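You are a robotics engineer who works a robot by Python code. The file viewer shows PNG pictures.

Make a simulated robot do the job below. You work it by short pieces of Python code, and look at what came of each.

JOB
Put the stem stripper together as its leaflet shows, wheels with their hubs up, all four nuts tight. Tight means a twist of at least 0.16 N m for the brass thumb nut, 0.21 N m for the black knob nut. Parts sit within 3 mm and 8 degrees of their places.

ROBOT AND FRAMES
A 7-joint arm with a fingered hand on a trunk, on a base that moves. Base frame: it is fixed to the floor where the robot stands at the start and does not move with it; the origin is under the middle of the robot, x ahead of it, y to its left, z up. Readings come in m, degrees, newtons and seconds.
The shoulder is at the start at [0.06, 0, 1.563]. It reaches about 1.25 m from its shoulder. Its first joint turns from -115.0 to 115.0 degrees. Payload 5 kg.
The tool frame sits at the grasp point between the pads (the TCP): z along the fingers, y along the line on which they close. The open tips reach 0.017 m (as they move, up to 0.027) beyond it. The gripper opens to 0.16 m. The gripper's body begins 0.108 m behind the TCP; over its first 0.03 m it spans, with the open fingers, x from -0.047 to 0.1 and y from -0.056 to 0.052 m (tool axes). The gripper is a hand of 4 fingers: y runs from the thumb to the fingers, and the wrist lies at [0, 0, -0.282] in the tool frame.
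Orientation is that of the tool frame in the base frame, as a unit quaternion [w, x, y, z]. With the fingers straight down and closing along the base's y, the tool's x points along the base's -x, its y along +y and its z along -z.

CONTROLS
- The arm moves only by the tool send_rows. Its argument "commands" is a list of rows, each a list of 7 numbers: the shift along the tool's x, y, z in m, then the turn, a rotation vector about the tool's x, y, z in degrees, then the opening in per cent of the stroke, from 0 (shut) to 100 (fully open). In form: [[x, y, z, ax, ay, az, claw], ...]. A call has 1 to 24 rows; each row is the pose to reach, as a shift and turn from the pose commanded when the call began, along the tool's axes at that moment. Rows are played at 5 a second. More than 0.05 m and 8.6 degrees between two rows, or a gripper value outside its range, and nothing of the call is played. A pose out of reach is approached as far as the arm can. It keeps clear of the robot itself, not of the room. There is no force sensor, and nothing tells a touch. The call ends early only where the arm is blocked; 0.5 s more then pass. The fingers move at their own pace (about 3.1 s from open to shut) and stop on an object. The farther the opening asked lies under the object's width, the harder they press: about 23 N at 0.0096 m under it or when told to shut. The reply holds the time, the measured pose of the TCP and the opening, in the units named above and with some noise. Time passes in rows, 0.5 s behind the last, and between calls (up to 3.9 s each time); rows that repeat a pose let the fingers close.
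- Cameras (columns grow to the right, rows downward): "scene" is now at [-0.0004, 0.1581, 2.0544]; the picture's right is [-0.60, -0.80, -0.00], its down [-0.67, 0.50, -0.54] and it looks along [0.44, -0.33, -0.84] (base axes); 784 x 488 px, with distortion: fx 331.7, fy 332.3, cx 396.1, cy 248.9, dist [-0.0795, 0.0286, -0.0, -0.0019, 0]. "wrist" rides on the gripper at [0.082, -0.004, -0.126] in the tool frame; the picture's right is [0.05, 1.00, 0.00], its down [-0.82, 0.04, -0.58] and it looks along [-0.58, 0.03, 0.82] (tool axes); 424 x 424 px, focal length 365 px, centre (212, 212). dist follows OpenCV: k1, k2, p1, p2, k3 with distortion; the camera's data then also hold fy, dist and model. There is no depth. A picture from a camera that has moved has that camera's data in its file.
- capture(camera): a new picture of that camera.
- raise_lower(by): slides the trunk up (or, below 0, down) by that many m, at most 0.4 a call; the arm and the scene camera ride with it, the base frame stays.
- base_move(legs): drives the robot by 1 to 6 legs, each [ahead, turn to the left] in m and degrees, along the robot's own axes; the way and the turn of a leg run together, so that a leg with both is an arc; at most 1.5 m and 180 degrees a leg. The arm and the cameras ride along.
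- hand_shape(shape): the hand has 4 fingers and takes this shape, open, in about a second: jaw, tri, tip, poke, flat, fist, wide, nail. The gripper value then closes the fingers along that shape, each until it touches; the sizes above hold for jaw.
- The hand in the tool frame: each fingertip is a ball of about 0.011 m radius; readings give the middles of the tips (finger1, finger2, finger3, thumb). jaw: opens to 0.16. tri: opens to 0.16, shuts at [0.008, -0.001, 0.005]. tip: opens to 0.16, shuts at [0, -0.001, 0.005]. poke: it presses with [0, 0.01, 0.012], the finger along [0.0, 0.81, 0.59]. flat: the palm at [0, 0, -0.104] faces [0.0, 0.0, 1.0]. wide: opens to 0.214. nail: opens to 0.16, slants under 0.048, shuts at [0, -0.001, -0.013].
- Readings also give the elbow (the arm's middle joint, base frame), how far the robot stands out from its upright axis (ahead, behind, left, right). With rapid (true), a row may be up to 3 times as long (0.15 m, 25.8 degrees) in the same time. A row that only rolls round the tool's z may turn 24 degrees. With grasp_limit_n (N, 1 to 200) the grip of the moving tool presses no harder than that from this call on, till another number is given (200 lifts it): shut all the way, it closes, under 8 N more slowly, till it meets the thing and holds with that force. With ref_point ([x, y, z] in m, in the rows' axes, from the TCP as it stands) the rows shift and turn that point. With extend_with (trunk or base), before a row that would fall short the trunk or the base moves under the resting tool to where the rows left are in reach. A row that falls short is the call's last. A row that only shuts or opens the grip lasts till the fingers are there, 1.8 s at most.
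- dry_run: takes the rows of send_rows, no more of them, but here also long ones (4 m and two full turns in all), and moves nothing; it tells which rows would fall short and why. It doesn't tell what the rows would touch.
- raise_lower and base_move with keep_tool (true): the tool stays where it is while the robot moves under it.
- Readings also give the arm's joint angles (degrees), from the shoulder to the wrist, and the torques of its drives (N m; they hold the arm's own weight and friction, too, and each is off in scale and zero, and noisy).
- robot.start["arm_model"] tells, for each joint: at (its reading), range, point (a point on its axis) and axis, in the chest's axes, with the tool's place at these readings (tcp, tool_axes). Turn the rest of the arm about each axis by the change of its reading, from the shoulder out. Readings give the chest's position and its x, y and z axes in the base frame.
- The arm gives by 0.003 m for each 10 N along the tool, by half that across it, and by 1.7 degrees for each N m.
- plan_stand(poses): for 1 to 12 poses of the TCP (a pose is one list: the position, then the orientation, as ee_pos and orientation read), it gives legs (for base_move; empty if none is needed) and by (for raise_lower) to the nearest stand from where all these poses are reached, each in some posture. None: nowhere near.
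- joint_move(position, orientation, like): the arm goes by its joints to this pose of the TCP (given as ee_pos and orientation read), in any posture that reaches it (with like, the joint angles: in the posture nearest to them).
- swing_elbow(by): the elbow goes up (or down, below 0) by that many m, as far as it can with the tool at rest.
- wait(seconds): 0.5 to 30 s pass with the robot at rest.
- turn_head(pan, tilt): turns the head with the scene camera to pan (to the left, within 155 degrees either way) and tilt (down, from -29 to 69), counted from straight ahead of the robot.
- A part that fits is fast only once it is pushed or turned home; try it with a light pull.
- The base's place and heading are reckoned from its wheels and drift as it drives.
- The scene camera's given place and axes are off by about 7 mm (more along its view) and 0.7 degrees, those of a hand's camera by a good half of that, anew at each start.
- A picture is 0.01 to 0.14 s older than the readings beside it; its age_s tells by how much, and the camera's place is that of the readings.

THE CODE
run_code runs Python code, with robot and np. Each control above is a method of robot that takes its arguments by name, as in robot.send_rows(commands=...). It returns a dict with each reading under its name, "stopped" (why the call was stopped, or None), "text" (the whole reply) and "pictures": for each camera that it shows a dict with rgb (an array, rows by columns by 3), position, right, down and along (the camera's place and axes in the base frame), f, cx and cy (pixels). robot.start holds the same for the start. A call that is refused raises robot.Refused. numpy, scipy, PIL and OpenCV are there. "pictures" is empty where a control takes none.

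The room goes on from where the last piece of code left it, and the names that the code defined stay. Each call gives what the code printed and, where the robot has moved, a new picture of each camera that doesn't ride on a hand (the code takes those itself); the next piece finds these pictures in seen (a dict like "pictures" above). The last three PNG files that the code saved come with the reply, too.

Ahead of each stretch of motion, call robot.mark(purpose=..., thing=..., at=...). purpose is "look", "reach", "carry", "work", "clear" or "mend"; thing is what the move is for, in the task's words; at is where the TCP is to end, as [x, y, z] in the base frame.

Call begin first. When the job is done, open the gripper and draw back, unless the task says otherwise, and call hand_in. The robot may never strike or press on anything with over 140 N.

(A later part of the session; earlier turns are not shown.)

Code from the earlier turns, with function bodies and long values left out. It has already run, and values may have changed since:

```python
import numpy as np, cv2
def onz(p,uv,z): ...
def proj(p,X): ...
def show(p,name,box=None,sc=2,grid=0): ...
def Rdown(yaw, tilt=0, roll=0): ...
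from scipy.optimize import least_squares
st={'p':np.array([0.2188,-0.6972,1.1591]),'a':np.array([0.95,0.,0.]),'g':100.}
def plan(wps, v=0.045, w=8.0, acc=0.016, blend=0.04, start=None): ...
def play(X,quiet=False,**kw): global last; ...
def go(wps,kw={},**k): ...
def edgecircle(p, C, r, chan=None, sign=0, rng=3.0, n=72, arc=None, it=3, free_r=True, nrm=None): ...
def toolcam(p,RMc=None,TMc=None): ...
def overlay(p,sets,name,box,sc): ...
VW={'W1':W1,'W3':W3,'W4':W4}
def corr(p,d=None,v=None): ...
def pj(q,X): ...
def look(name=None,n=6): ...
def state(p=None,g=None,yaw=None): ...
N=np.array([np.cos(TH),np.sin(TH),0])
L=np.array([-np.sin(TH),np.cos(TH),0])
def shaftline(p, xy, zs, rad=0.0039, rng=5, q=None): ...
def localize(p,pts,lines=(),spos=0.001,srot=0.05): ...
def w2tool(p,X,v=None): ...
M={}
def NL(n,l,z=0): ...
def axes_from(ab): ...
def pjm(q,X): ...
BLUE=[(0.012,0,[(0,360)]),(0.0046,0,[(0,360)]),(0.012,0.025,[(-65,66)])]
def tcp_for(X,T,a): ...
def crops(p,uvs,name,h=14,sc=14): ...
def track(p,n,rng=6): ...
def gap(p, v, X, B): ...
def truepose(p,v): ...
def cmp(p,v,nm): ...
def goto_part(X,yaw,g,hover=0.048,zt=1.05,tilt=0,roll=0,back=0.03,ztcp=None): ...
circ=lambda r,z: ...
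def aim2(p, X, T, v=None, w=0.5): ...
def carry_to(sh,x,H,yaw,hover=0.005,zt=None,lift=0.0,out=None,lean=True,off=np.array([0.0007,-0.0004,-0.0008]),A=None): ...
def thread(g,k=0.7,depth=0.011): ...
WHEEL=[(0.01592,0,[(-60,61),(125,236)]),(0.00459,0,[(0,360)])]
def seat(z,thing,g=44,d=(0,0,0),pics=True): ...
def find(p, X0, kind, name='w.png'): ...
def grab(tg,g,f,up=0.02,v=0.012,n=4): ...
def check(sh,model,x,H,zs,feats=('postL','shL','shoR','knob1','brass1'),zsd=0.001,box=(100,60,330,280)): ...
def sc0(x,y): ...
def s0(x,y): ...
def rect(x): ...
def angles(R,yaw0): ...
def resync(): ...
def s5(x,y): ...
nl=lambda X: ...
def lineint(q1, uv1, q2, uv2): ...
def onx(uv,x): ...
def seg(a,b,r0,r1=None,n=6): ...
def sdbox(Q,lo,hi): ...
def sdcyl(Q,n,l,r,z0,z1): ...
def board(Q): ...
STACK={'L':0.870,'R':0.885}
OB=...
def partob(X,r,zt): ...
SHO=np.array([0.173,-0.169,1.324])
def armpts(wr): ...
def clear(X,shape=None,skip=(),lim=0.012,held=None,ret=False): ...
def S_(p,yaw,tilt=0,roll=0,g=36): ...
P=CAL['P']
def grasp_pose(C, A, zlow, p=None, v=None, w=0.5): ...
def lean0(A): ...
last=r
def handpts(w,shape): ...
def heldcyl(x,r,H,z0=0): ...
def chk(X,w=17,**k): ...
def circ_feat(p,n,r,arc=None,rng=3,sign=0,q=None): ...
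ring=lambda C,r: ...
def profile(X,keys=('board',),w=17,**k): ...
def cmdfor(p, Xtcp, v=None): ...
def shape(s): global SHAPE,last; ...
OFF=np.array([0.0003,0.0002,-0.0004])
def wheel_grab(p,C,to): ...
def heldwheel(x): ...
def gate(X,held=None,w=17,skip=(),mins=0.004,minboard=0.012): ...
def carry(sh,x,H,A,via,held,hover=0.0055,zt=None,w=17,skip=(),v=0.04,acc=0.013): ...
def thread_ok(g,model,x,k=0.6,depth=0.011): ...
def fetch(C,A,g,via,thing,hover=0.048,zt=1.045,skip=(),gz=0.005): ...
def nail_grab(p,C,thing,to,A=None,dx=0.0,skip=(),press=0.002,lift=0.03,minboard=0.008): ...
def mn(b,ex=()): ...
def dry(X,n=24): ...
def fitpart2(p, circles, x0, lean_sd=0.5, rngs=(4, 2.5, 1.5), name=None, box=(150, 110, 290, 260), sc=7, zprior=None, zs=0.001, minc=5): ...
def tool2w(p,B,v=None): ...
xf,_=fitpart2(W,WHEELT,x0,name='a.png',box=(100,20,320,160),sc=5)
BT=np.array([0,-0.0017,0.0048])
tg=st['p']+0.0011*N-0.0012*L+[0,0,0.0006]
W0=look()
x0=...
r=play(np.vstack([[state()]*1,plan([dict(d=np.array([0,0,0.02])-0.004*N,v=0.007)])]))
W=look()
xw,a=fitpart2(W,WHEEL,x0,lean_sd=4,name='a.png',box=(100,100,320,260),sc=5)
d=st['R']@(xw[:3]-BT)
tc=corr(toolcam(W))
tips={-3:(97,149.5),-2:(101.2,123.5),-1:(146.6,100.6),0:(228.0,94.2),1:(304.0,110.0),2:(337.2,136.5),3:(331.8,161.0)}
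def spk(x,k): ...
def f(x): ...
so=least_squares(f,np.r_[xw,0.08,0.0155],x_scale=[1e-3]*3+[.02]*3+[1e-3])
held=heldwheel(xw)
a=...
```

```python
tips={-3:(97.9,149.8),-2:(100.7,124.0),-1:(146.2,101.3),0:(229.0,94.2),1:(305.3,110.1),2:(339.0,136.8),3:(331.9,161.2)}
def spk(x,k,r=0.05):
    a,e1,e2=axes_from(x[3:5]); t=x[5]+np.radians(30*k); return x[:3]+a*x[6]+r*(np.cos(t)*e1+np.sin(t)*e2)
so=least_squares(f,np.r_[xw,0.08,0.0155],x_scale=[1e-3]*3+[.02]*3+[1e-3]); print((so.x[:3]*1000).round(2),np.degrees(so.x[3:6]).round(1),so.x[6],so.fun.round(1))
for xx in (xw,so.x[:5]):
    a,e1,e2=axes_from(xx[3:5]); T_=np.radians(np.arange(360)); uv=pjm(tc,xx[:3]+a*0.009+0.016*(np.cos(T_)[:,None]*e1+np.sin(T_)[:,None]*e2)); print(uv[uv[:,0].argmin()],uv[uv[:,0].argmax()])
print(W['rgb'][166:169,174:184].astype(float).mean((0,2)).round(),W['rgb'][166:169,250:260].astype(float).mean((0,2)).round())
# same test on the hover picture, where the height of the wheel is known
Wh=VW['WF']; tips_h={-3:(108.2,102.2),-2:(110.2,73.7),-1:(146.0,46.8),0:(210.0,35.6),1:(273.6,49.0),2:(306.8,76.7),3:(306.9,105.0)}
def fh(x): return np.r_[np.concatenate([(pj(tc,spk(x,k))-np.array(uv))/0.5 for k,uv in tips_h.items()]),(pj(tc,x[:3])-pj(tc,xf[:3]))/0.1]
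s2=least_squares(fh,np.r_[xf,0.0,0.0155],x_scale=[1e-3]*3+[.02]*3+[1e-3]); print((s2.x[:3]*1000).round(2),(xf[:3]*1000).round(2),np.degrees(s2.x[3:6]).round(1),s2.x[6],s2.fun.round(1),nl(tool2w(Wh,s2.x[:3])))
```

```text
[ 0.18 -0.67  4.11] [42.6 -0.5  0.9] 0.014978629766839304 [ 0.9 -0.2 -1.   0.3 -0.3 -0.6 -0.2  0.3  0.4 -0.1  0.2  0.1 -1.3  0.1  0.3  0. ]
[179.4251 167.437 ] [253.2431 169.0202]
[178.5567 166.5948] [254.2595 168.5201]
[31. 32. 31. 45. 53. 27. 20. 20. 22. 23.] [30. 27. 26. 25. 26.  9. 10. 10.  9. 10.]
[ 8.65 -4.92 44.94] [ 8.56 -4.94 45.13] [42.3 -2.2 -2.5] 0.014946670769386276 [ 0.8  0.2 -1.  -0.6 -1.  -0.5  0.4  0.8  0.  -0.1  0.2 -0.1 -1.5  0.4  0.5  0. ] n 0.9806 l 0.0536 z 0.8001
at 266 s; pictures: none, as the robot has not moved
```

```python
xw=so.x[:5].copy(); xwF=so.x.copy(); held=heldwheel(xw); a,_,_=axes_from(xw[3:])
A=[-79,42.4,0.6]; print(Rdown(*A)@a)
t=tcp_for(P['shR']+[0,0,0.0065],xw[:3]+a*0.02,A)-OFF
via=[dict(p=NL(0.86,0.05,0.85),b=0.05),dict(p=NL(0.72,0.0,0.92),yaw=-30,b=0.07),dict(p=NL(0.68,-0.18,1.06),yaw=-58,b=0.07),dict(p=NL(0.70,-0.33,1.06),yaw=-75,b=0.03)]
X=plan(via+[dict(p=np.r_[t[:2],1.055],yaw=A[0],tilt=A[1],roll=A[2],b=0.016),dict(p=t+[0,0,0.015],v=0.02,b=0.005),dict(p=t,v=0.008)],v=0.04,acc=0.012)
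chk(X,w=27,held=held,lim=0.03); profile(X,w=27,held=held); dry(np.vstack([X,[S_(t-[0,0,0.055],*A)]]))
```

```text
[ 0.0004  0.0031 -1.    ]
24 clear: postR-held 9@23, shR-held 11@23, table-f1 14@0, knob2-held 18@2, shL-held 20@23, postL-held 28@14, board-f3 31@18
board [39, 55, 70, 81, 98, 120, 133, 134, 126, 112, 100, 92, 88, 82, 73, 62, 51, 36, 31, 39, 41, 42, 45, 48]
would fall short: row 10, 11, 12, 13, 14, 15, 16, 17, 18 (row 10: joint 4 at its end (1 is at the shoulder); short by 0.021 m and 2.0 degrees; another posture of the arm reaches the last pose; with extend_with the robot looks for a place from which the rows are in reach)
fingertips at the last pose, as now bent (base frame): [[0.637, -0.589, 0.928], [0.561, -0.631, 0.942], [0.644, -0.634, 0.967], [0.513, -0.639, 0.943]]
at 266 s; pictures: scene
```

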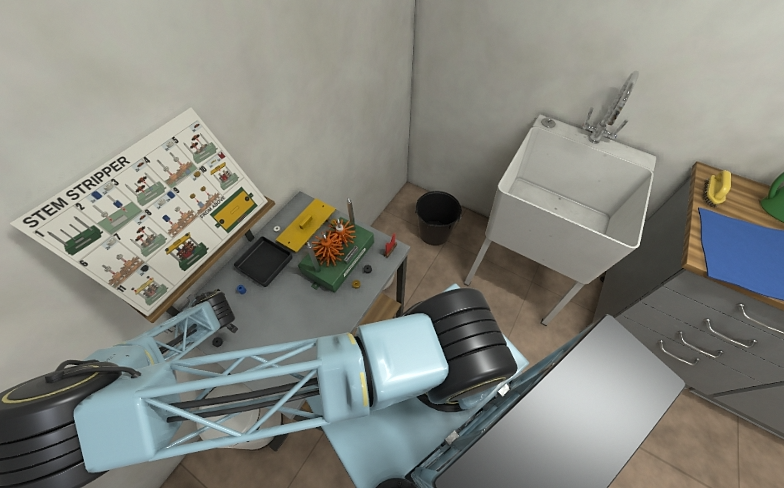

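```python
am=robot.start['arm_model']; print([j['range'] for j in am['joints']] if 'joints' in am else am)
def wd(X): return np.array([np.linalg.norm(x[:3]-0.282*Rdown(*x[3:6])[:,2]-SHO) for x in X])
print(wd(X).round(3), nl(SHO))
via=[dict(p=NL(0.86,0.05,0.85),b=0.05),dict(p=NL(0.74,0.03,0.90),yaw=-45,b=0.06),dict(p=NL(0.70,-0.12,1.02),yaw=-92,b=0.07),dict(p=NL(0.70,-0.22,1.055),yaw=-95,b=0.04),dict(p=NL(0.71,-0.33,1.055),yaw=-88,b=0.03)]
A=[-83,42.4,0.6]; t=tcp_for(P['shR']+[0,0,0.0065],xw[:3]+a*0.02,A)-OFF
X=plan(via+[dict(p=np.r_[t[:2],1.05],yaw=A[0],tilt=A[1],roll=A[2],b=0.016),dict(p=t+[0,0,0.015],v=0.02,b=0.005),dict(p=t,v=0.008)],v=0.04,acc=0.012)
print(wd(X).round(3)); chk(X,w=27,held=held,lim=0.03); profile(X,w=27,held=held); dry(np.vstack([X,[S_(t-[0,0,0.055],*A)]]))
```

```text
{'at': [96.42, 59.0, 26.3, 93.27, -38.93, 37.2, -139.4], 'range': [[-112.0, 112.0], [-18.0, 155.0], [-147.0, 147.0], [2.0, 147.0], [-164.0, 164.0], [-115.0, 115.0], [-172.0, 172.0]], 'point': [[0.06, 0.0004, -0.0999], [0.06, 0.0004, 0.0001], [0.0456, -0.1271, 0.0772], [0.0289, -0.4467, 0.2241], [0.0838, -0.5524, 0.127], [0.207, -0.6963, -0.1226], [0.207, -0.6963, -0.1926]], 'axis': [[0.0, -0.0003, -1.0], [0.9937, -0.1119, 0.0], [-0.0959, -0.8516, 0.5153], [0.9164, 0.1266, 0.3797], [0.3934, -0.4591, -0.7965], [0.7591, 0.651, -0.0003], [-0.0002, -0.0002, -1.0]], 'slides': [False, False, False, False, False, False, False], 'tcp': [0.207, -0.6963, -0.4043], 'tool_axes': [[-1.0, -0.0003, 0.0002], [-0.0003, 1.0, -0.0002], [-0.0002, -0.0002, -1.0]]}
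[0.638 0.616 0.583 0.545 0.507 0.469 0.432 0.398 0.369 0.349 0.334 0.322 0.315 0.317 0.327 0.344 0.364 0.39  0.414 0.43  0.435 0.438 0.44  0.442] n 0.2230 l -0.0937 z 1.3240
[0.639 0.617 0.585 0.549 0.516 0.487 0.464 0.448 0.441 0.439 0.438 0.441 0.443 0.439 0.433 0.426 0.421 0.418 0.421 0.431 0.439 0.444 0.447 0.449
 0.45 ]
25 clear: postR-held 9@24, shR-held 11@24, table-f1 14@0, knob2-held 18@2, shL-held 20@24, postL-held 20@15, board-f3 24@18
board [39, 54, 70, 80, 98, 119, 123, 115, 99, 79, 61, 46, 35, 32, 31, 30, 28, 26, 23, 32, 36, 47, 48, 50, 52]
every row is in reach
fingertips at the last pose, as now bent (base frame): [[0.64, -0.596, 0.928], [0.561, -0.633, 0.942], [0.644, -0.641, 0.967], [0.512, -0.638, 0.943]]
at 266 s; pictures: scene
```

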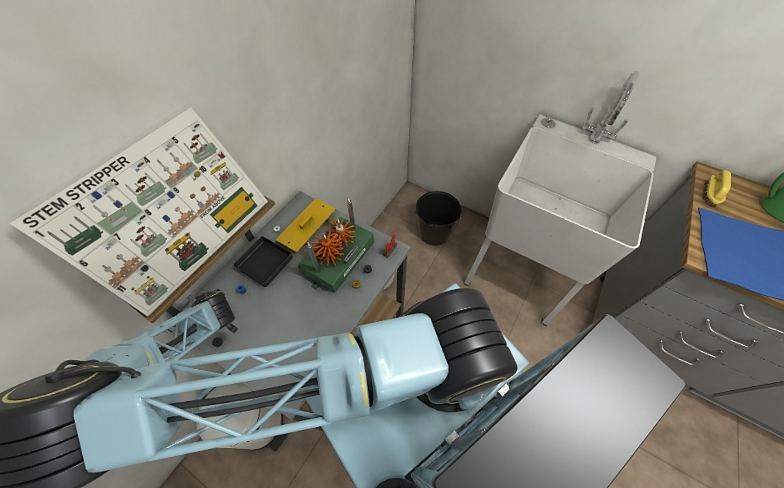

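```python
X=plan(via+[dict(p=np.r_[t[:2],1.05],yaw=A[0],tilt=A[1],roll=A[2],b=0.016),dict(p=t+[0,0,0.015],v=0.02,b=0.005),dict(p=t,v=0.008)],v=0.042,acc=0.0125,w=8.3)
gate(X,held,27,minboard=0.02); play(X); W=look('WFp'); print(nl(last['elbow']))
q=corr(W); overlay(W,[(proj(q,[P[k] for k in('shL','shR','postR','shoR')]),(255,0,0)),([pj(tc,spk(xwF,k)) for k in range(-3,4)],(0,255,0))],'w.png',(0,0,424,424),2.5)
```

```text
24 clear: postR-held 9@23, shR-held 11@23, table-f1 14@0, postL-held 18@14, knob2-held 19@2, board-f3 24@17
t 271.8 pos [0.5368, -0.6322, 1.0011] err mm [-0.5 -0.9 -1.1] w 0.0277 q [-46.6, 56.0, -47.0, 135.0, -2.7, -23.7, -24.3] stop None
n 0.6271 l 0.0547 z 1.5744
at 272 s; pictures: scene, w.png
```

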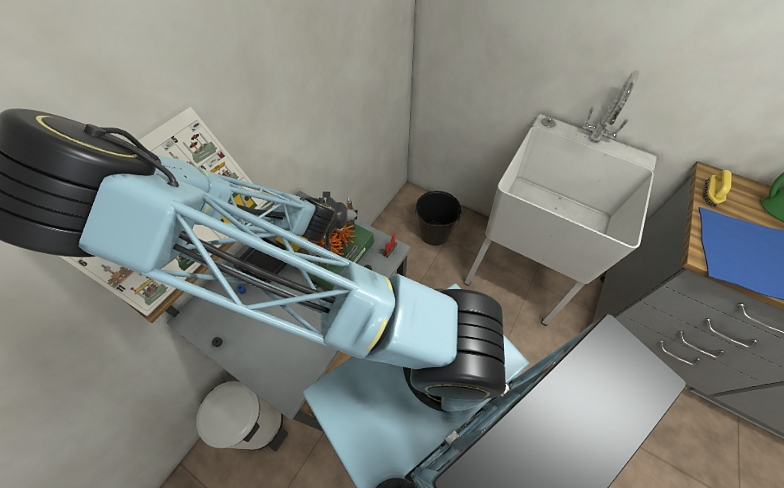

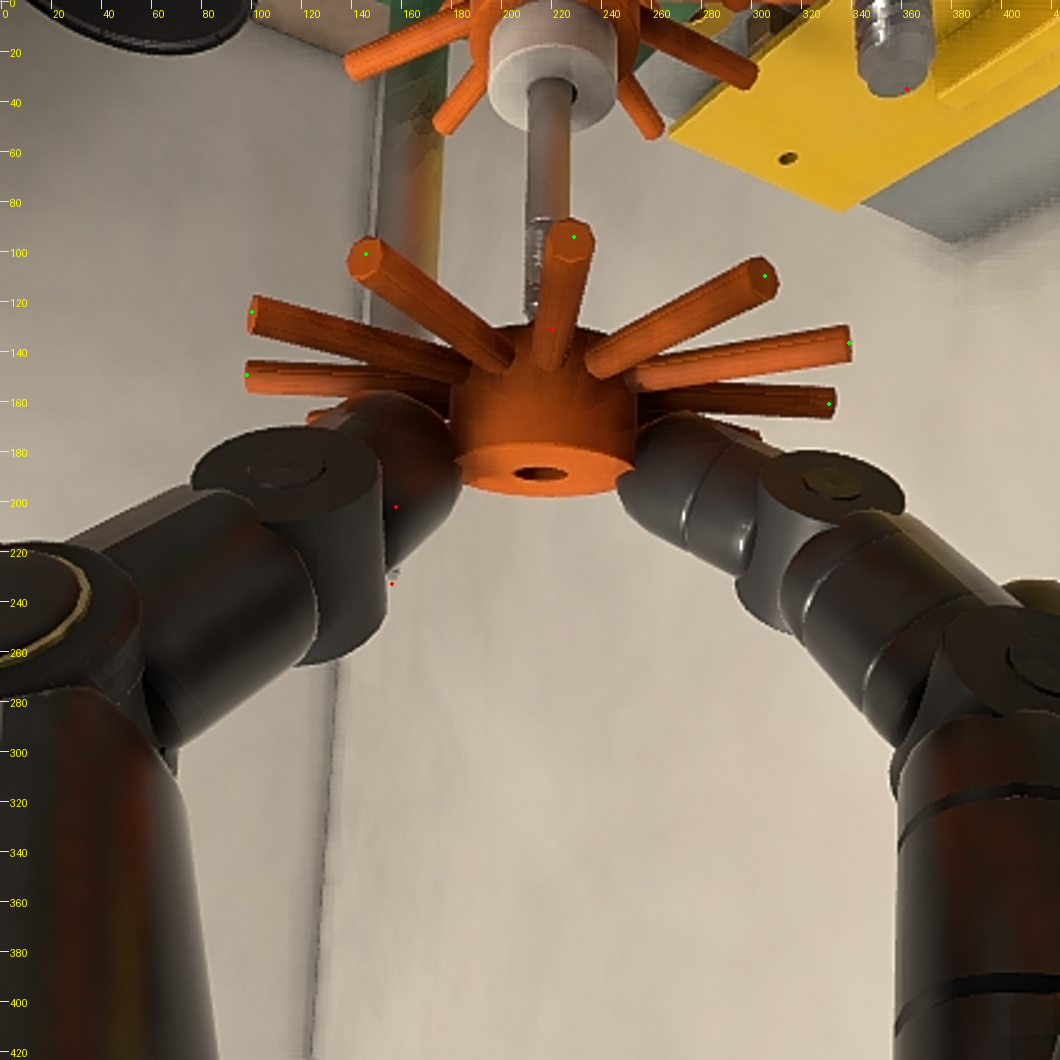

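```python
e=edgecircle(q,onz(q,(357.7,29.3),0.9721),0.003,sign=0,rng=2.5); print(e['uv'],e['r'],e['res'],e['n'])
overlay(W,[(e['e'],(0,255,0))],'a.png',(330,0,390,50),14)
tips2={k:pj(tc,spk(xwF,k))+[0,0.8] for k in range(-3,4)}
crops(W,list(tips2.values()),'b.png',h=13,sc=8)
show(W,'w.png',(130,0,270,140),7,10)
```

```text
[358.3992  30.8778] 0.0029567458969595763 0.019850359263411197 42
at 272 s; pictures: a.png, b.png, w.png
```

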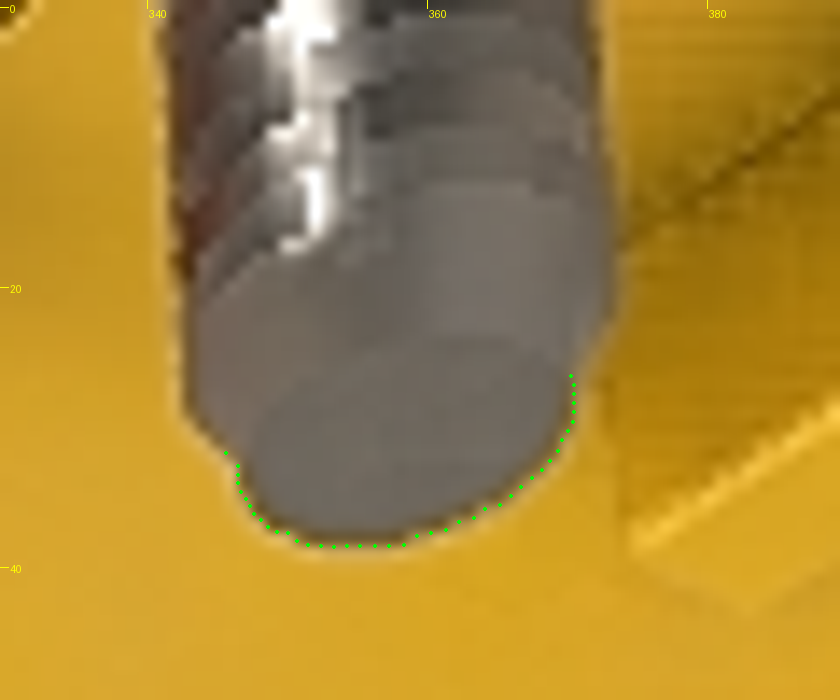

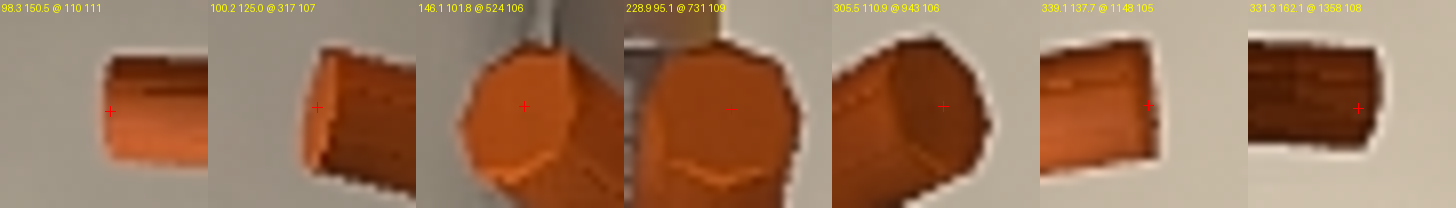

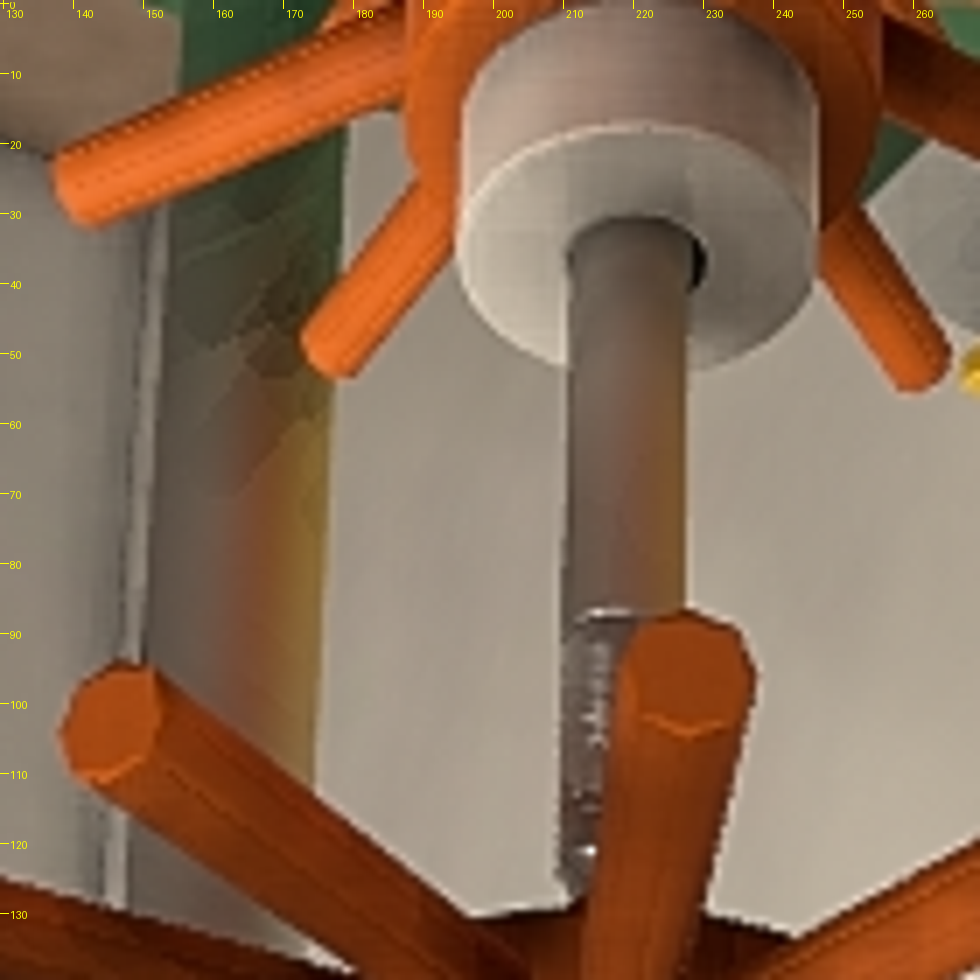

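```python
tips={-3:(98.7,150.1),-2:(100.7,125.6),-1:(145.6,103.0),0:(228.4,95.6),1:(305.1,111.2),2:(339.1,137.1),3:(332.7,161.0)}
xh,_=fitpart2(W,WHEEL,xw,lean_sd=2)
def f(x): return np.r_[np.concatenate([(pj(tc,spk(x,k))-np.array(uv))/0.5 for k,uv in tips.items()]),(pj(tc,x[:3])-pj(tc,xh[:3]))/0.1,(x[6]-0.015)/0.0001]
so=least_squares(f,xwF,x_scale=[1e-3]*3+[.02]*3+[1e-3]); print((so.x[:3]*1000).round(2),np.degrees(so.x[3:6]).round(1),so.x[6],so.fun.round(1))
xw=so.x[:5]; a,_,_=axes_from(xw[3:]); print('axis',st['R']@a)
LR_=shaftline(W,P['shR'],np.arange(0.936,0.951,0.002)); LP_=shaftline(W,P['postR'],np.arange(0.90,0.935,0.005),rad=0.008); LL_=shaftline(W,P['shL'],np.arange(0.964,0.969,0.001),rng=7)
for Ls in(LR_,LP_,LL_): print([(round(l[5],1),round(l[4]*1000,2),int(l[3])) for l in Ls])
for sp in (0.001,0.003):
    v,res=localize(W,[(P['shL'],e['uv'],0.3)],[(P['shR'],LR_),(P['postR'],LP_)],spos=sp); print((v[:3]*1000).round(1),res.round(1)); cmp(W,v,'F'); g=gap(W,v,P['shR'],xw[:3]+a*0.02)
ew=edgecircle(corr(W,v=v),np.r_[P['shR'][:2],0.925],0.012,sign=0,rng=2.5,arc=[(-150,150)]); print((ew['C']-P['shR'])*1000,ew['r'])
```

```text
top [-1.24 -0.52  6.54] lean [42.6 -0.4] med 0.17 120 / 120
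[ 0.09 -0.58  4.35] [43.3 -0.6  0.5] 0.014938136298461347 [ 0.2 -0.4 -1.  -0.8 -0.2 -0.7 -0.5  0.9 -0.  -0.1  0.2  0.1 -2.  -0.3  0.8  0.3 -0.6]
axis [-0.0011  0.0151 -0.9999]
[(np.float64(-2.4), np.float64(3.9), 120), (np.float64(-2.4), np.float64(3.88), 124), (np.float64(-2.4), np.float64(3.95), 125), (np.float64(-2.4), np.float64(3.92), 130), (np.float64(-2.5), np.float64(3.83), 135), (np.float64(-2.7), np.float64(3.94), 130), (np.float64(-2.6), np.float64(3.94), 152), (np.float64(-2.6), np.float64(3.92), 161)]
[(np.float64(-1.6), np.float64(7.84), 78), (np.float64(-1.6), np.float64(7.81), 70), (np.float64(-1.5), np.float64(7.97), 75), (np.float64(-1.8), np.float64(7.75), 79), (np.float64(-1.8), np.float64(7.97), 88), (np.float64(-0.3), np.float64(7.63), 30), (np.float64(-1.3), np.float64(7.73), 18), (np.float64(1.9), np.float64(8.21), 28)]
[(np.float64(-3.9), np.float64(3.9), 107), (np.float64(-4.0), np.float64(3.92), 82), (np.float64(-3.5), np.float64(3.9), 72), (np.float64(-3.6), np.float64(3.94), 64), (np.float64(-3.7), np.float64(3.9), 73), (np.float64(-3.8), np.float64(3.75), 62)]
[1.1 0.1 1.2] [-0.2  0.1  0.3  0.2  0.3  0.1  0.3  0.8  0.6  0.5 -0.  -0.1 -0.2  0.3  0.4 -2.7 -0.6 -7. ]
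F true-cmd [ 0.2 -0.3  0.2] cam-true [-0.9 -0.5 -1.2] ee-true [-0.3 -0.7 -1.3] rot cam-cmd [ 0.2  -0.28  0.27]
gap mm [ 0.01  0.48 -6.94]
[1.1 0.1 1.3] [-0.3  0.1  0.3  0.2  0.3  0.1  0.3  0.8  0.6  0.5  0.  -0.1 -0.2  0.3  0.4 -2.7 -0.6 -7. ]
F true-cmd [ 0.2 -0.3  0.2] cam-true [-0.9 -0.5 -1.3] ee-true [-0.3 -0.7 -1.3] rot cam-cmd [ 0.2  -0.28  0.27]
gap mm [ 0.01  0.46 -6.96]
[  0.5726  -1.2482 -47.1299] 0.012209555956618233
at 272 s; pictures: none, as the robot has not moved
```

```python
thread(g,0.7,0.007); W2=look()
show(np.hstack([W['rgb'][:260,60:380],W2['rgb'][:260,60:380]]),'w.png',None,2.4)
xh2,_=fitpart2(W2,WHEEL,xh,lean_sd=3); print(pj(tc,xh[:3]),pj(tc,xh2[:3]))
```

```text
t 273.4 pos [0.5381, -0.6316, 0.987] err mm [ 0.8 -0.7 -1.2] w 0.0277 q [-46.2, 57.8, -46.0, 134.5, -1.9, -24.7, -23.7] stop None
top [-1.32 -0.5   6.68] lean [42.6 -0.4] med 0.1 120 / 120
[215.8983 189.1322] [215.9457 189.1218]
at 273 s; pictures: scene, w.png
```

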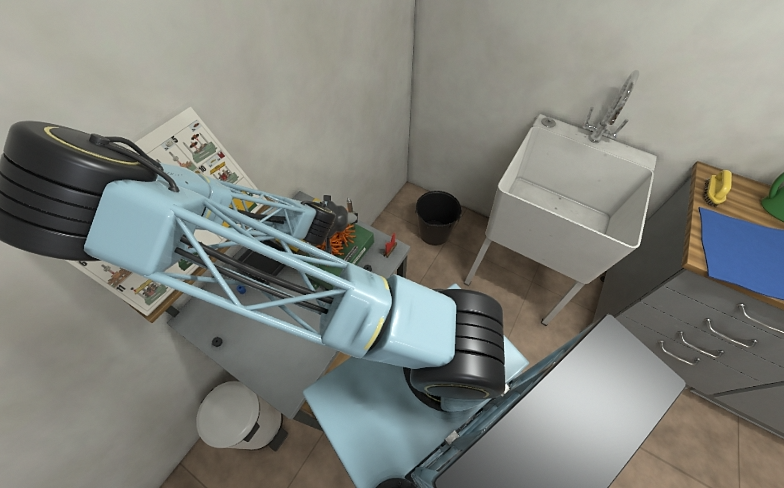

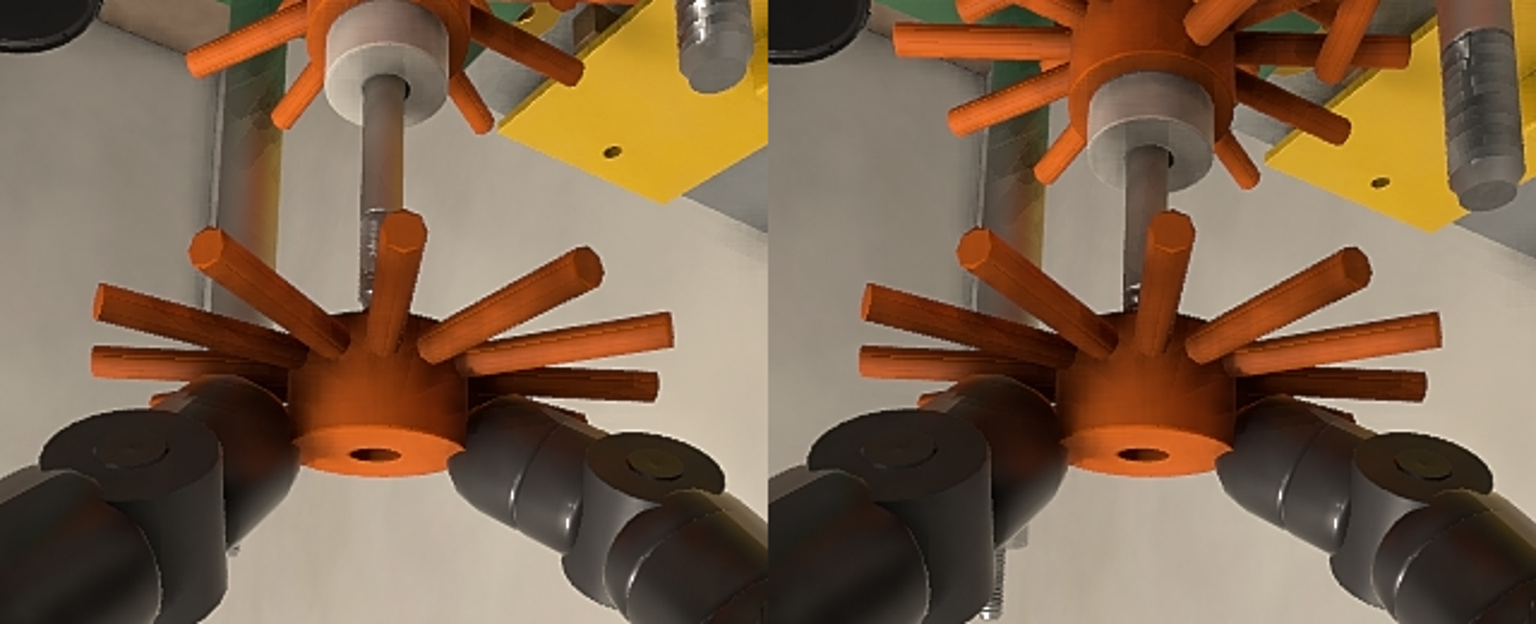

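```python
zs_=0.925+0.001-(st['R']@(xw[:3]+a*0.02))[2]+0.0003; print(zs_)
Xs=np.array([np.r_[st['p'][:2],z,st['a'],44/1.6] for z in np.arange(zs_,0.99,0.008)]); clear(Xs,skip=('stackR',),lim=0.02)
Wa,Wb=seat(zs_,'wheel',g=44); STACK['R']=0.945
```

```text
0.9495797303986911
clear: postL-palm 16@0, shR-th 18@0, board-f3 57@5
t 274.9 pos [0.5379, -0.6314, 0.9488] err mm [ 0.6 -0.5 -0.8] w 0.0277 q [-45.2, 62.8, -43.7, 132.8, 0.3, -27.2, -22.4] stop None
t 276.7 pos [0.5381, -0.6315, 0.9486] err mm [ 0.8 -0.6 -1. ] w 0.0462 q [-45.1, 62.8, -43.6, 132.7, 0.2, -27.2, -22.4] stop None
at 277 s; pictures: scene, b.png
```

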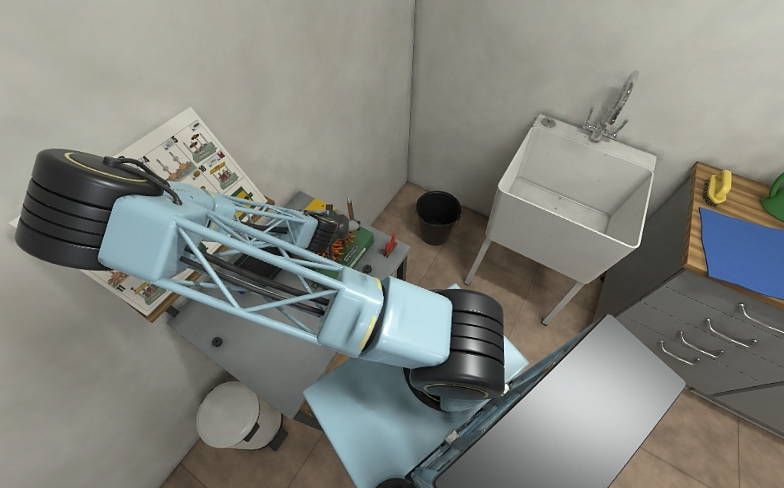

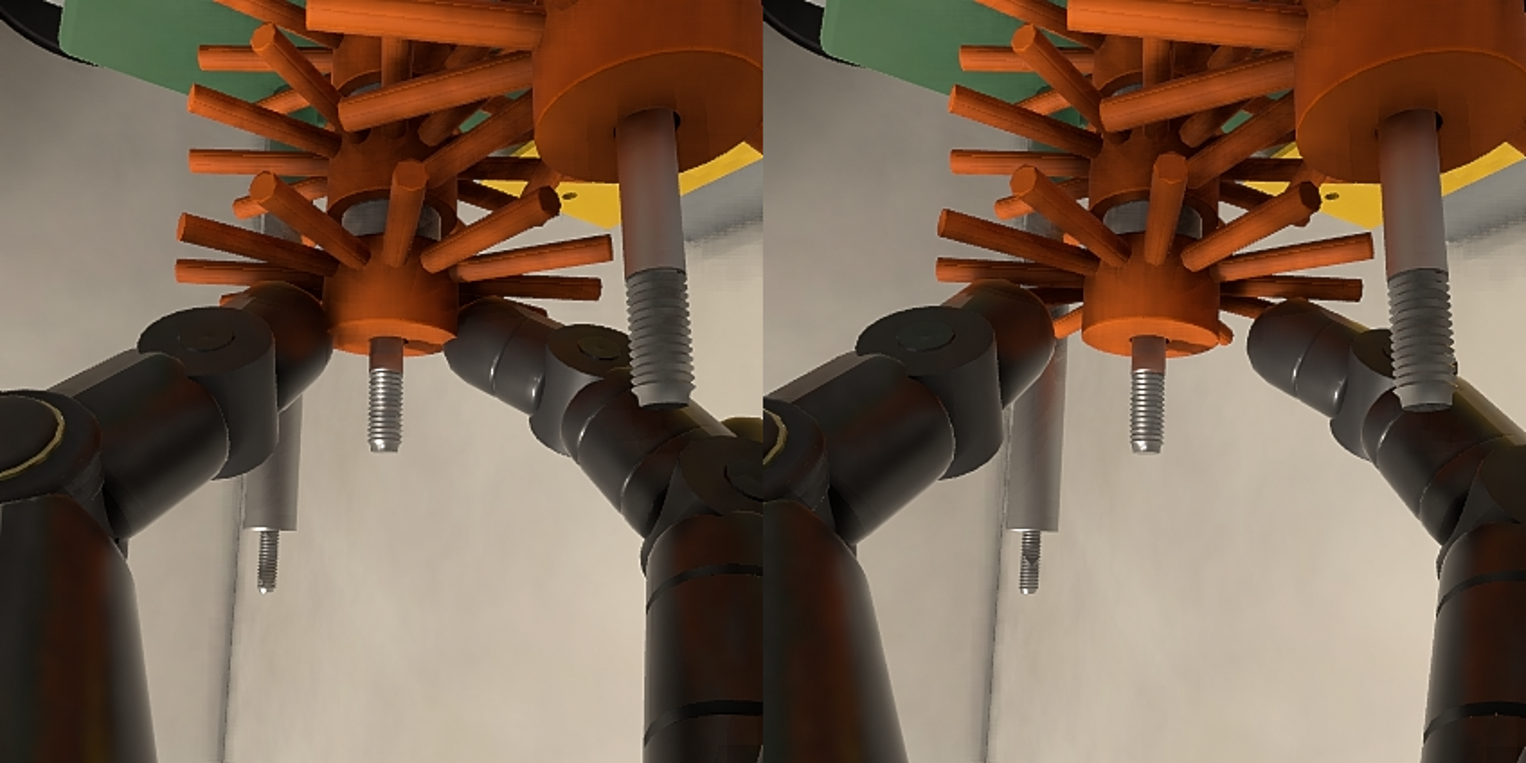

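```python
VW['side']=Wb
CB=np.r_[M['blue2'][:2],0.806]; print(nl(CB))
for yaws,sg in(((-45,-35,-21.5,-10,0,10),1),((-235,-225,-215,-201.5,-190,-180,-170),-1)):
  for yaw in yaws:
    for tilt in (31,35):
        tilt*=sg; R=Rdown(yaw,tilt,1); T=CB+[0,0,-0.005]-R@BT
        b=clear(np.array([S_(T,yaw,tilt,1,36),S_(T,yaw,tilt,1,20),S_(T+[0,0,0.025],yaw,tilt,1,20)]),shape='tip',skip=('blue2',),ret=True)
        print(yaw,tilt,'board %.0f %s'%(b['board'][0]*1000,b['board'][1]),mn(b,('board',)),'|',mn(b,('board','table')))
for tilt in (34,-34):
  out=[]
  for yaw in range(10,-301,-10):
    R=Rdown(yaw,tilt,0)
    Xs=np.array([S_(np.r_[P['shL'][:2],z]-R@BT,yaw,tilt,0,36) for z in(0.95,0.965,0.985,1.005)])
    b=clear(Xs,shape='tip',skip=('stackL','shL'),ret=True); 
    if min(v[0] for v in b.values())>0.005: print(tilt,yaw,mn(b),'| board %.0f'%(b['board'][0]*1000),wd(Xs)[-1].round(3))
```

```text
n 0.9370 l -0.0691 z 0.8060
-45 31 board 9 neck table-f1 -3 | tray-th 7
-45 35 board 25 neck table-f1 -5 | tray-th 6
-35 31 board 15 neck table-f1 -3 | tray-th 3
-35 35 board 31 neck table-f1 -5 | tray-th 3
-21.5 31 board 18 neck table-f1 -3 | tray-th 0
-21.5 35 board 34 neck table-f1 -5 | tray-th -0
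-10 31 board 15 neck table-f1 -3 | tray-th -1
-10 35 board 32 neck table-f1 -5 | tray-th -2
0 31 board 10 neck table-f1 -3 | tray-th -1
0 35 board 26 neck table-f1 -5 | tray-th -2
10 31 board -1 neck table-f1 -3 | tray-th 0
10 35 board 13 neck table-f1 -5 | tray-th -1
-235 -31 board -4 neck table-f3 -3 | tray-f1 -2
-235 -35 board 10 neck table-f3 -5 | tray-f1 -1
-225 -31 board 8 neck tray-f3 -11 | tray-f3 -11
-225 -35 board 24 neck tray-f3 -12 | tray-f3 -12
-215 -31 board 15 neck tray-f3 -23 | tray-f3 -23
-215 -35 board 31 neck tray-f3 -23 | tray-f3 -23
-201.5 -31 board 18 neck tray-f3 -25 | tray-f3 -25
-201.5 -35 board 34 neck tray-f3 -27 | tray-f3 -27
-190 -31 board 16 neck tray-f3 -25 | tray-f3 -25
-190 -35 board 32 neck tray-f3 -27 | tray-f3 -27
-180 -31 board 11 neck tray-f3 -25 | tray-f3 -25
-180 -35 board 27 neck tray-f3 -27 | tray-f3 -27
-170 -31 board 1 neck tray-f3 -25 | tray-f3 -25
-170 -35 board 15 neck tray-f3 -27 | tray-f3 -27
34 -90 stackR-th 13 | board 13 0.466
34 -100 stackR-th 17 | board 18 0.491
34 -110 stackR-th 20 | board 30 0.518
34 -120 stackR-f2 18 | board 28 0.545
34 -130 postL-th 13 | board 24 0.573
34 -240 stackR-f2 7 | board 53 0.718
34 -250 stackR-f2 8 | board 51 0.711
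34 -260 stackR-f2 11 | board 52 0.7
34 -270 stackR-f2 14 | board 58 0.685
34 -280 postR-cam 13 | board 67 0.668
-34 -60 shR-th 6 | board 23 0.719
-34 -70 stackR-th 8 | board 26 0.712
-34 -80 stackR-th 10 | board 29 0.701
-34 -90 stackR-th 13 | board 20 0.687
-34 -100 board-f1 14 | board 14 0.67
-34 -110 board-f1 18 | board 18 0.65
-34 -120 stackR-f2 19 | board 33 0.627
-34 -130 stackR-f2 15 | board 52 0.602
-34 -140 stackR-f2 12 | board 73 0.576
-34 -150 stackR-f2 9 | board 94 0.548
-34 -160 stackR-f2 7 | board 114 0.521
-34 -270 postL-th 10 | board 70 0.463
-34 -280 stackR-f2 17 | board 61 0.488
-34 -290 stackR-f2 21 | board 55 0.514
-34 -300 stackR-th 18 | board 51 0.542
at 277 s; pictures: none, as the robot has not moved
```

```python
AB=[-42,34,1.5]; RB=Rdown(*AB); TB=CB+[0,0,-0.004]-RB@BT
clear(np.array([S_(TB,*AB,34),S_(TB,*AB,20),S_(TB+[0,0,0.025],*AB,20)]),skip=('blue2',),lim=0.03)
hd=np.array([np.cos(np.radians(AB[0])),np.sin(np.radians(AB[0])),0])
hov=TB-0.018*hd+[0,0,0.036]
wB=[dict(p=np.r_[st['p'][:2],1.02],b=0.015),dict(p=NL(0.705,-0.33,1.045),yaw=-86,tilt=40,b=0.03),dict(p=NL(0.69,-0.20,1.045),yaw=-90,tilt=36,b=0.04),dict(p=NL(0.71,-0.09,0.96),yaw=-70,tilt=34,g=36,b=0.06),dict(p=hov-0.10*hd+[0,0,0.025],yaw=AB[0],tilt=AB[1],roll=AB[2],g=34,b=0.06),dict(p=hov,v=0.03)]
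X=plan(wB); print(wd(X).round(3)); chk(X,skip=('stackR',),lim=0.03); profile(X); dry(X)
```

```text
clear: table-f1 -3@1, tray-th 6@0, board-neck 24@2
[0.461 0.452 0.436 0.418 0.409 0.407 0.408 0.408 0.411 0.419 0.437 0.46  0.485 0.512 0.543 0.572 0.594 0.605]
18 clear: shR-th 18@0, postL-palm 19@0, blue2-th 26@17, tray-th 28@17, board-f3 28@3
board [70, 55, 36, 28, 33, 37, 40, 41, 50, 65, 77, 84, 86, 75, 59, 49, 39, 31]
every row is in reach
fingertips at the last pose, as now bent (base frame): [[0.891, -0.279, 0.841], [0.856, -0.371, 0.838], [0.927, -0.312, 0.875], [0.81, -0.421, 0.838]]
at 277 s; pictures: scene
```

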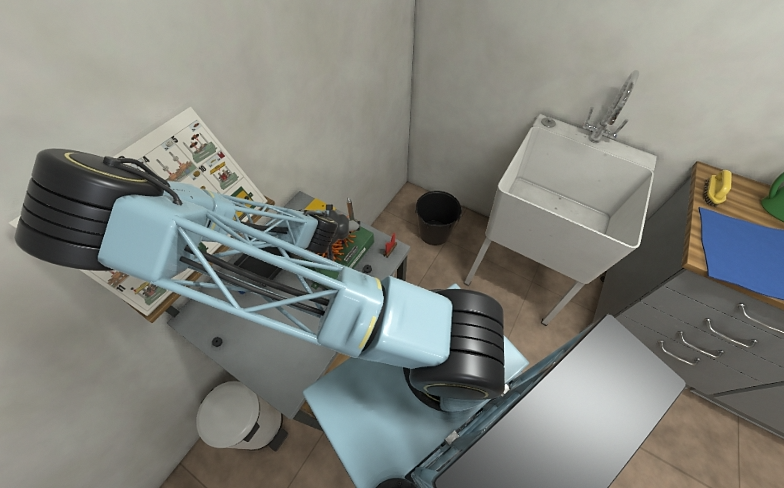

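```python
robot.mark(purpose='reach',thing='blue spacer',at=[float(u) for u in TB])
play(X); W=look('WB2'); q=corr(W); print(nl(last['elbow']))
overlay(W,[(proj(q,[CB,NL(0.873,-0.12,0.811),NL(1.02,-0.12,0.811)]),(255,0,0))],'w.png',(0,0,424,424),2)
```

```text
t 280.8 pos [0.8314, -0.3938, 0.8419] err mm [-0.5 -0.7 -0.1] w 0.034 q [-58.4, 67.9, -31.7, 113.1, -11.9, -23.1, -27.4] stop None
n 0.6241 l 0.1678 z 1.4758
at 281 s; pictures: scene, w.png
```

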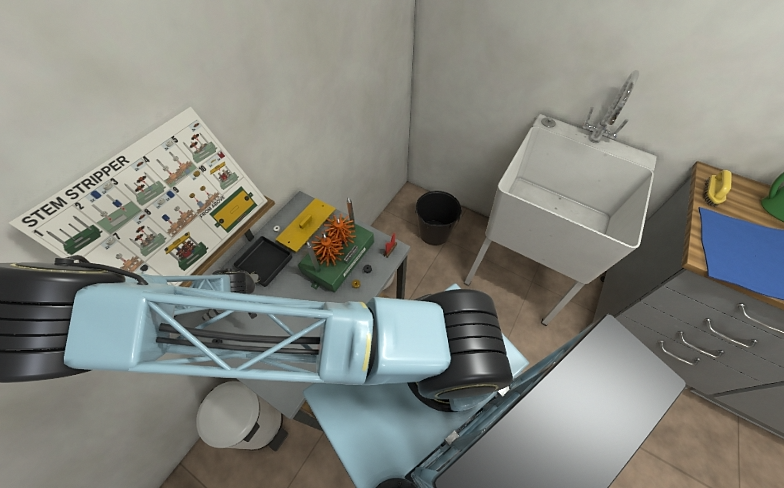

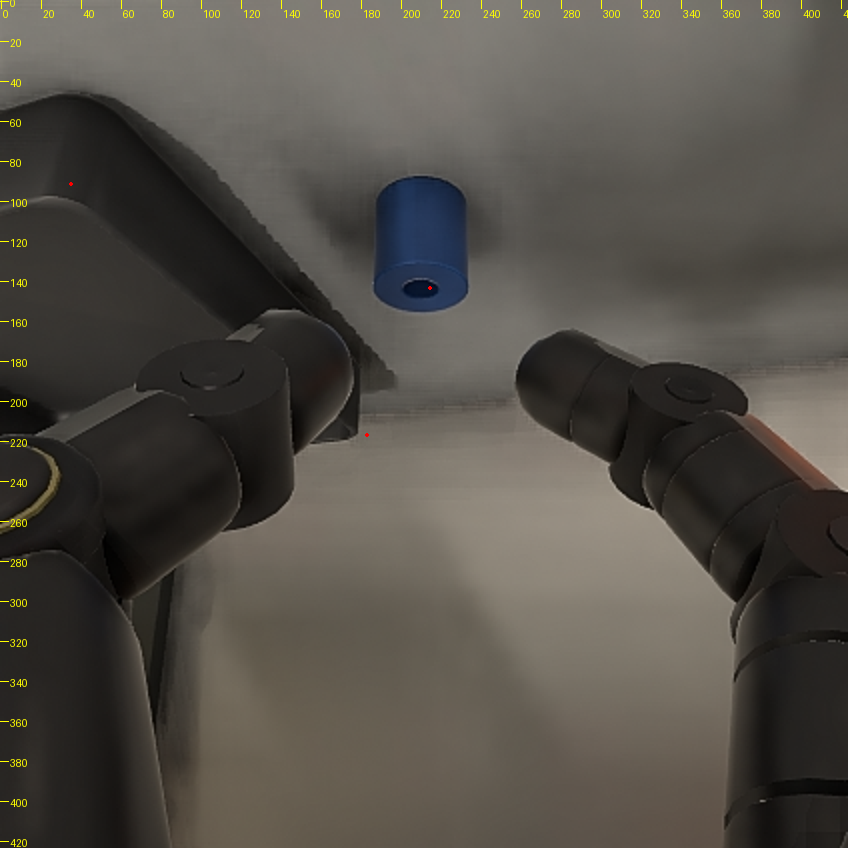

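```python
C0=onz(q,(209.6,142.9),0.806); print(nl(C0))
xb,_=fitpart2(W,BLUE,np.r_[w2tool(W,C0),lean0(st['a'])],name='a.png',box=(160,70,260,170),sc=8); print(nl(tool2w(W,xb[:3])))
for uv in [(45,102),(80,135),(115,165),(178,212)]: print(nl(onz(q,uv,0.811)))
for uv in [(60,55),(100,96),(140,142)]: print(nl(onz(q,uv,0.781)))
```

```text
n 0.9358 l -0.0712 z 0.8060
top [ 2.16 -3.57 43.97] lean [35.  -1.9] med 0.18 167 / 171
n 0.9384 l -0.0719 z 0.8051
n 0.8792 l -0.1207 z 0.8110
n 0.9036 l -0.1227 z 0.8110
n 0.9338 l -0.1234 z 0.8110
n 1.0095 l -0.1197 z 0.8110
n 0.8852 l -0.1240 z 0.7810
n 0.9146 l -0.1235 z 0.7810
n 0.9606 l -0.1257 z 0.7810
at 281 s; pictures: a.png
```

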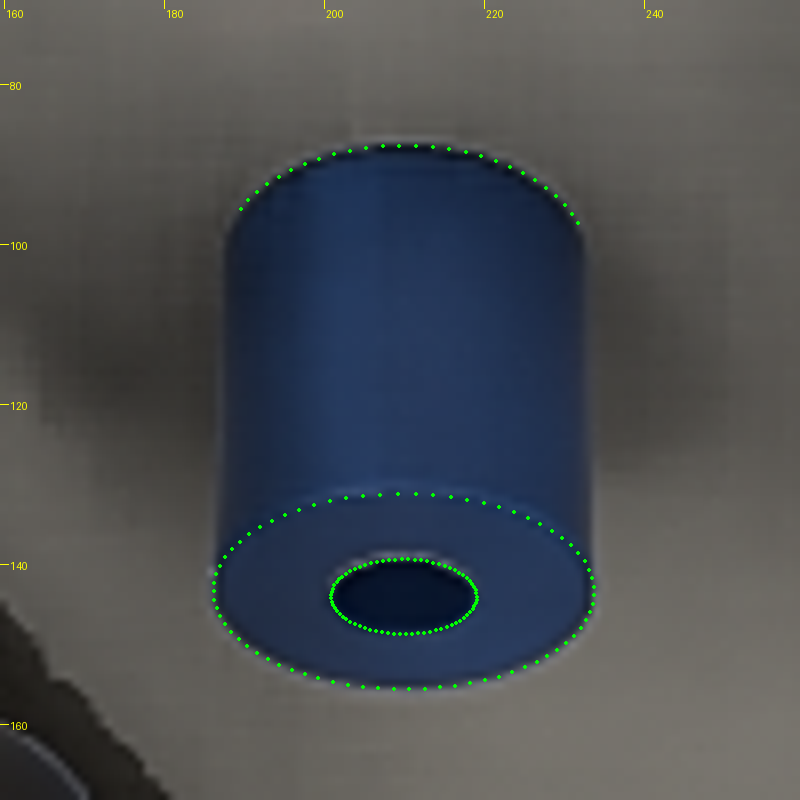

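```python
CB=NL(0.9368,-0.0715,0.8057); AB=[-45,34,2.5]; RB=Rdown(*AB); hd=np.array([np.cos(np.radians(AB[0])),np.sin(np.radians(AB[0])),0])
BT=np.array([0,-0.0017,0.005])
T=CB+[0,0,-0.004]-RB@BT; tg=cmdfor(W,T); print(nl(T),nl(tg))
X=plan([dict(p=tg+[0,0,0.016]-0.002*hd,yaw=AB[0],tilt=AB[1],roll=AB[2],b=0.008),dict(p=tg,v=0.008)],v=0.02,acc=0.01)
gate(X,skip=('blue2',),mins=0.002)
r=play(X); Wg=look(); BLUE2=[(0.0119,0,[(0,360)]),(0.0046,0,[(0,360)]),(0.0119,0.025,[(-65,66)])]
xg,_=fitpart2(Wg,BLUE2,np.r_[w2tool(Wg,CB),lean0(st['a'])],name='a.png',box=(130,110,300,250),sc=6,rngs=(6,3,1.5))
d=st['R']@(xg[:3]-BT); print('top from ball mid: along, left, z',np.round([d@hd*1000,d@np.cross([0,0,1],hd)*1000,d[2]*1000],1), 'z',tool2w(Wg,xg[:3]))
```

```text
n 0.9348 l -0.0690 z 0.8059 n 0.9349 l -0.0687 z 0.8056
5 clear: tray-th 5@4, table-th 7@4, board-neck 27@3
t 282.3 pos [0.8446, -0.4056, 0.806] err mm [0.2 1.4 0.4] w 0.034 q [-56.5, 72.1, -30.7, 108.2, -9.7, -22.2, -25.7] stop None
top [-2.37 -2.15  2.44] lean [35.3 -2.3] med 0.19 169 / 171
top from ball mid: along, left, z [ 0.5 -0.6  3.4] z [ 0.8454 -0.4107  0.8049]
at 282 s; pictures: scene, a.png
```

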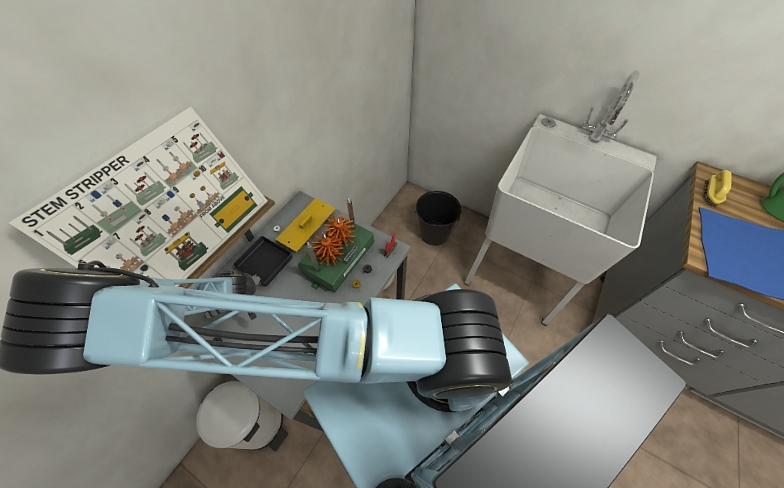

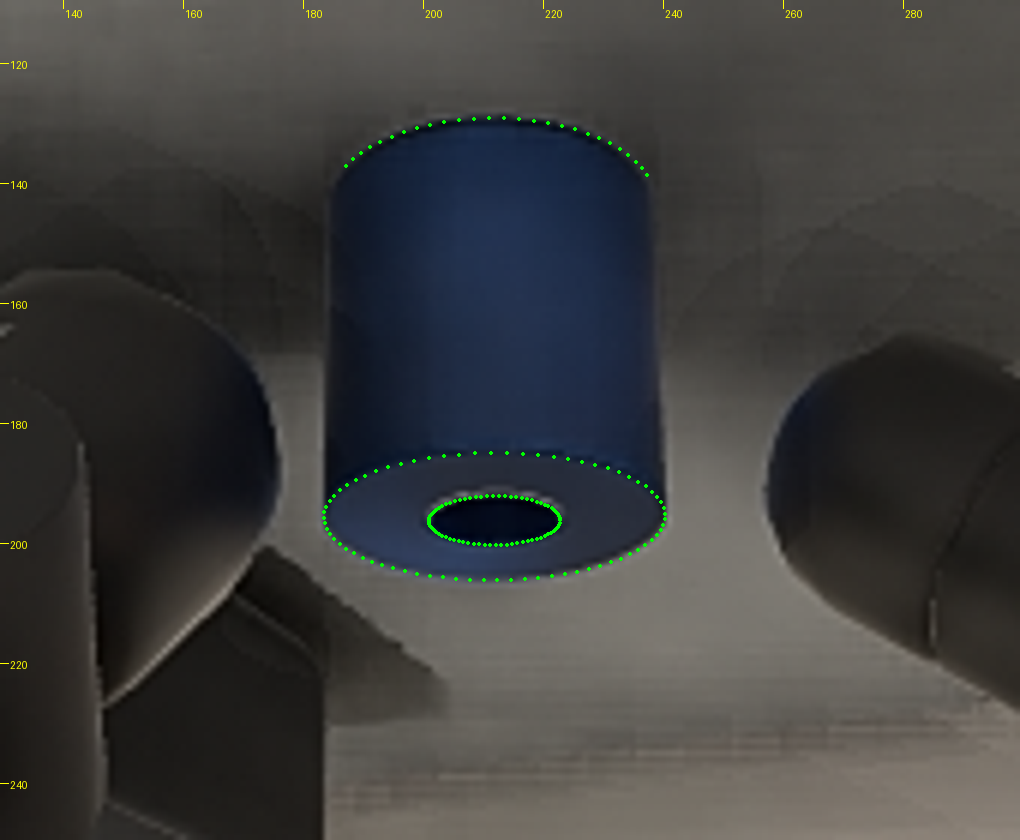

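```python
tg=st['p']+[0,0,-0.0007]-0.0005*np.cross([0,0,1],hd)
r=play(np.array([state(tg,14)]*6),grasp_limit_n=7); print(r['fingertips']); W0=look()
BLUE3=[(0.0119,0,[(-60,61),(125,236)]),(0.0046,0,[(0,360)]),(0.0119,0.025,[(-75,76)])]
x0,a0=fitpart2(W0,BLUE3,np.r_[xg[0],-0.0013,xg[2]-0.0005,xg[3:]],lean_sd=3,name='b.png',box=(130,110,300,250),sc=5)
assert 0.015<r['grip_width']<0.024
robot.mark(purpose='carry',thing='blue spacer',at=[float(P['shL'][0]),float(P['shL'][1]),0.956])
r=go([dict(d=np.array([0,0,0.02])-0.004*hd,v=0.007)]); print(r['fingertips']); W=look()
xb,a=fitpart2(W,BLUE3,x0,lean_sd=4,name='a.png',box=(130,110,300,250),sc=5); print(st['R']@a)
```

```text
t 284.6 pos [0.8437, -0.4067, 0.8035] err mm [-0.4  0.6 -1.4] w 0.019 q [-56.6, 72.2, -30.7, 108.3, -9.7, -22.3, -25.7] stop None
[[0.0303, 0.0982, 0.0032], [-0.0006, 0.0199, 0.0067], [-0.0302, 0.0952, 0.0051], [0.0002, -0.0208, 0.0044]]
top [-3.28  0.25  1.19] lean [35.6 -3.4] med 0.14 151 / 151
t 285.6 pos [0.8417, -0.4048, 0.8251] err mm [ 0.4 -0.3  0.2] w 0.019 q [-56.9, 69.9, -30.9, 110.0, -10.3, -21.9, -26.0] stop None
[[0.03, 0.0954, 0.0047], [-0.0006, 0.0199, 0.0067], [-0.0302, 0.0952, 0.0051], [0.0002, -0.0208, 0.0044]]
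top [-4.57  0.36  3.21] lean [35.2 -3.6] med 0.16 148 / 151
[-0.0296  0.0015 -0.9996]
at 286 s; pictures: scene, b.png, a.png
```

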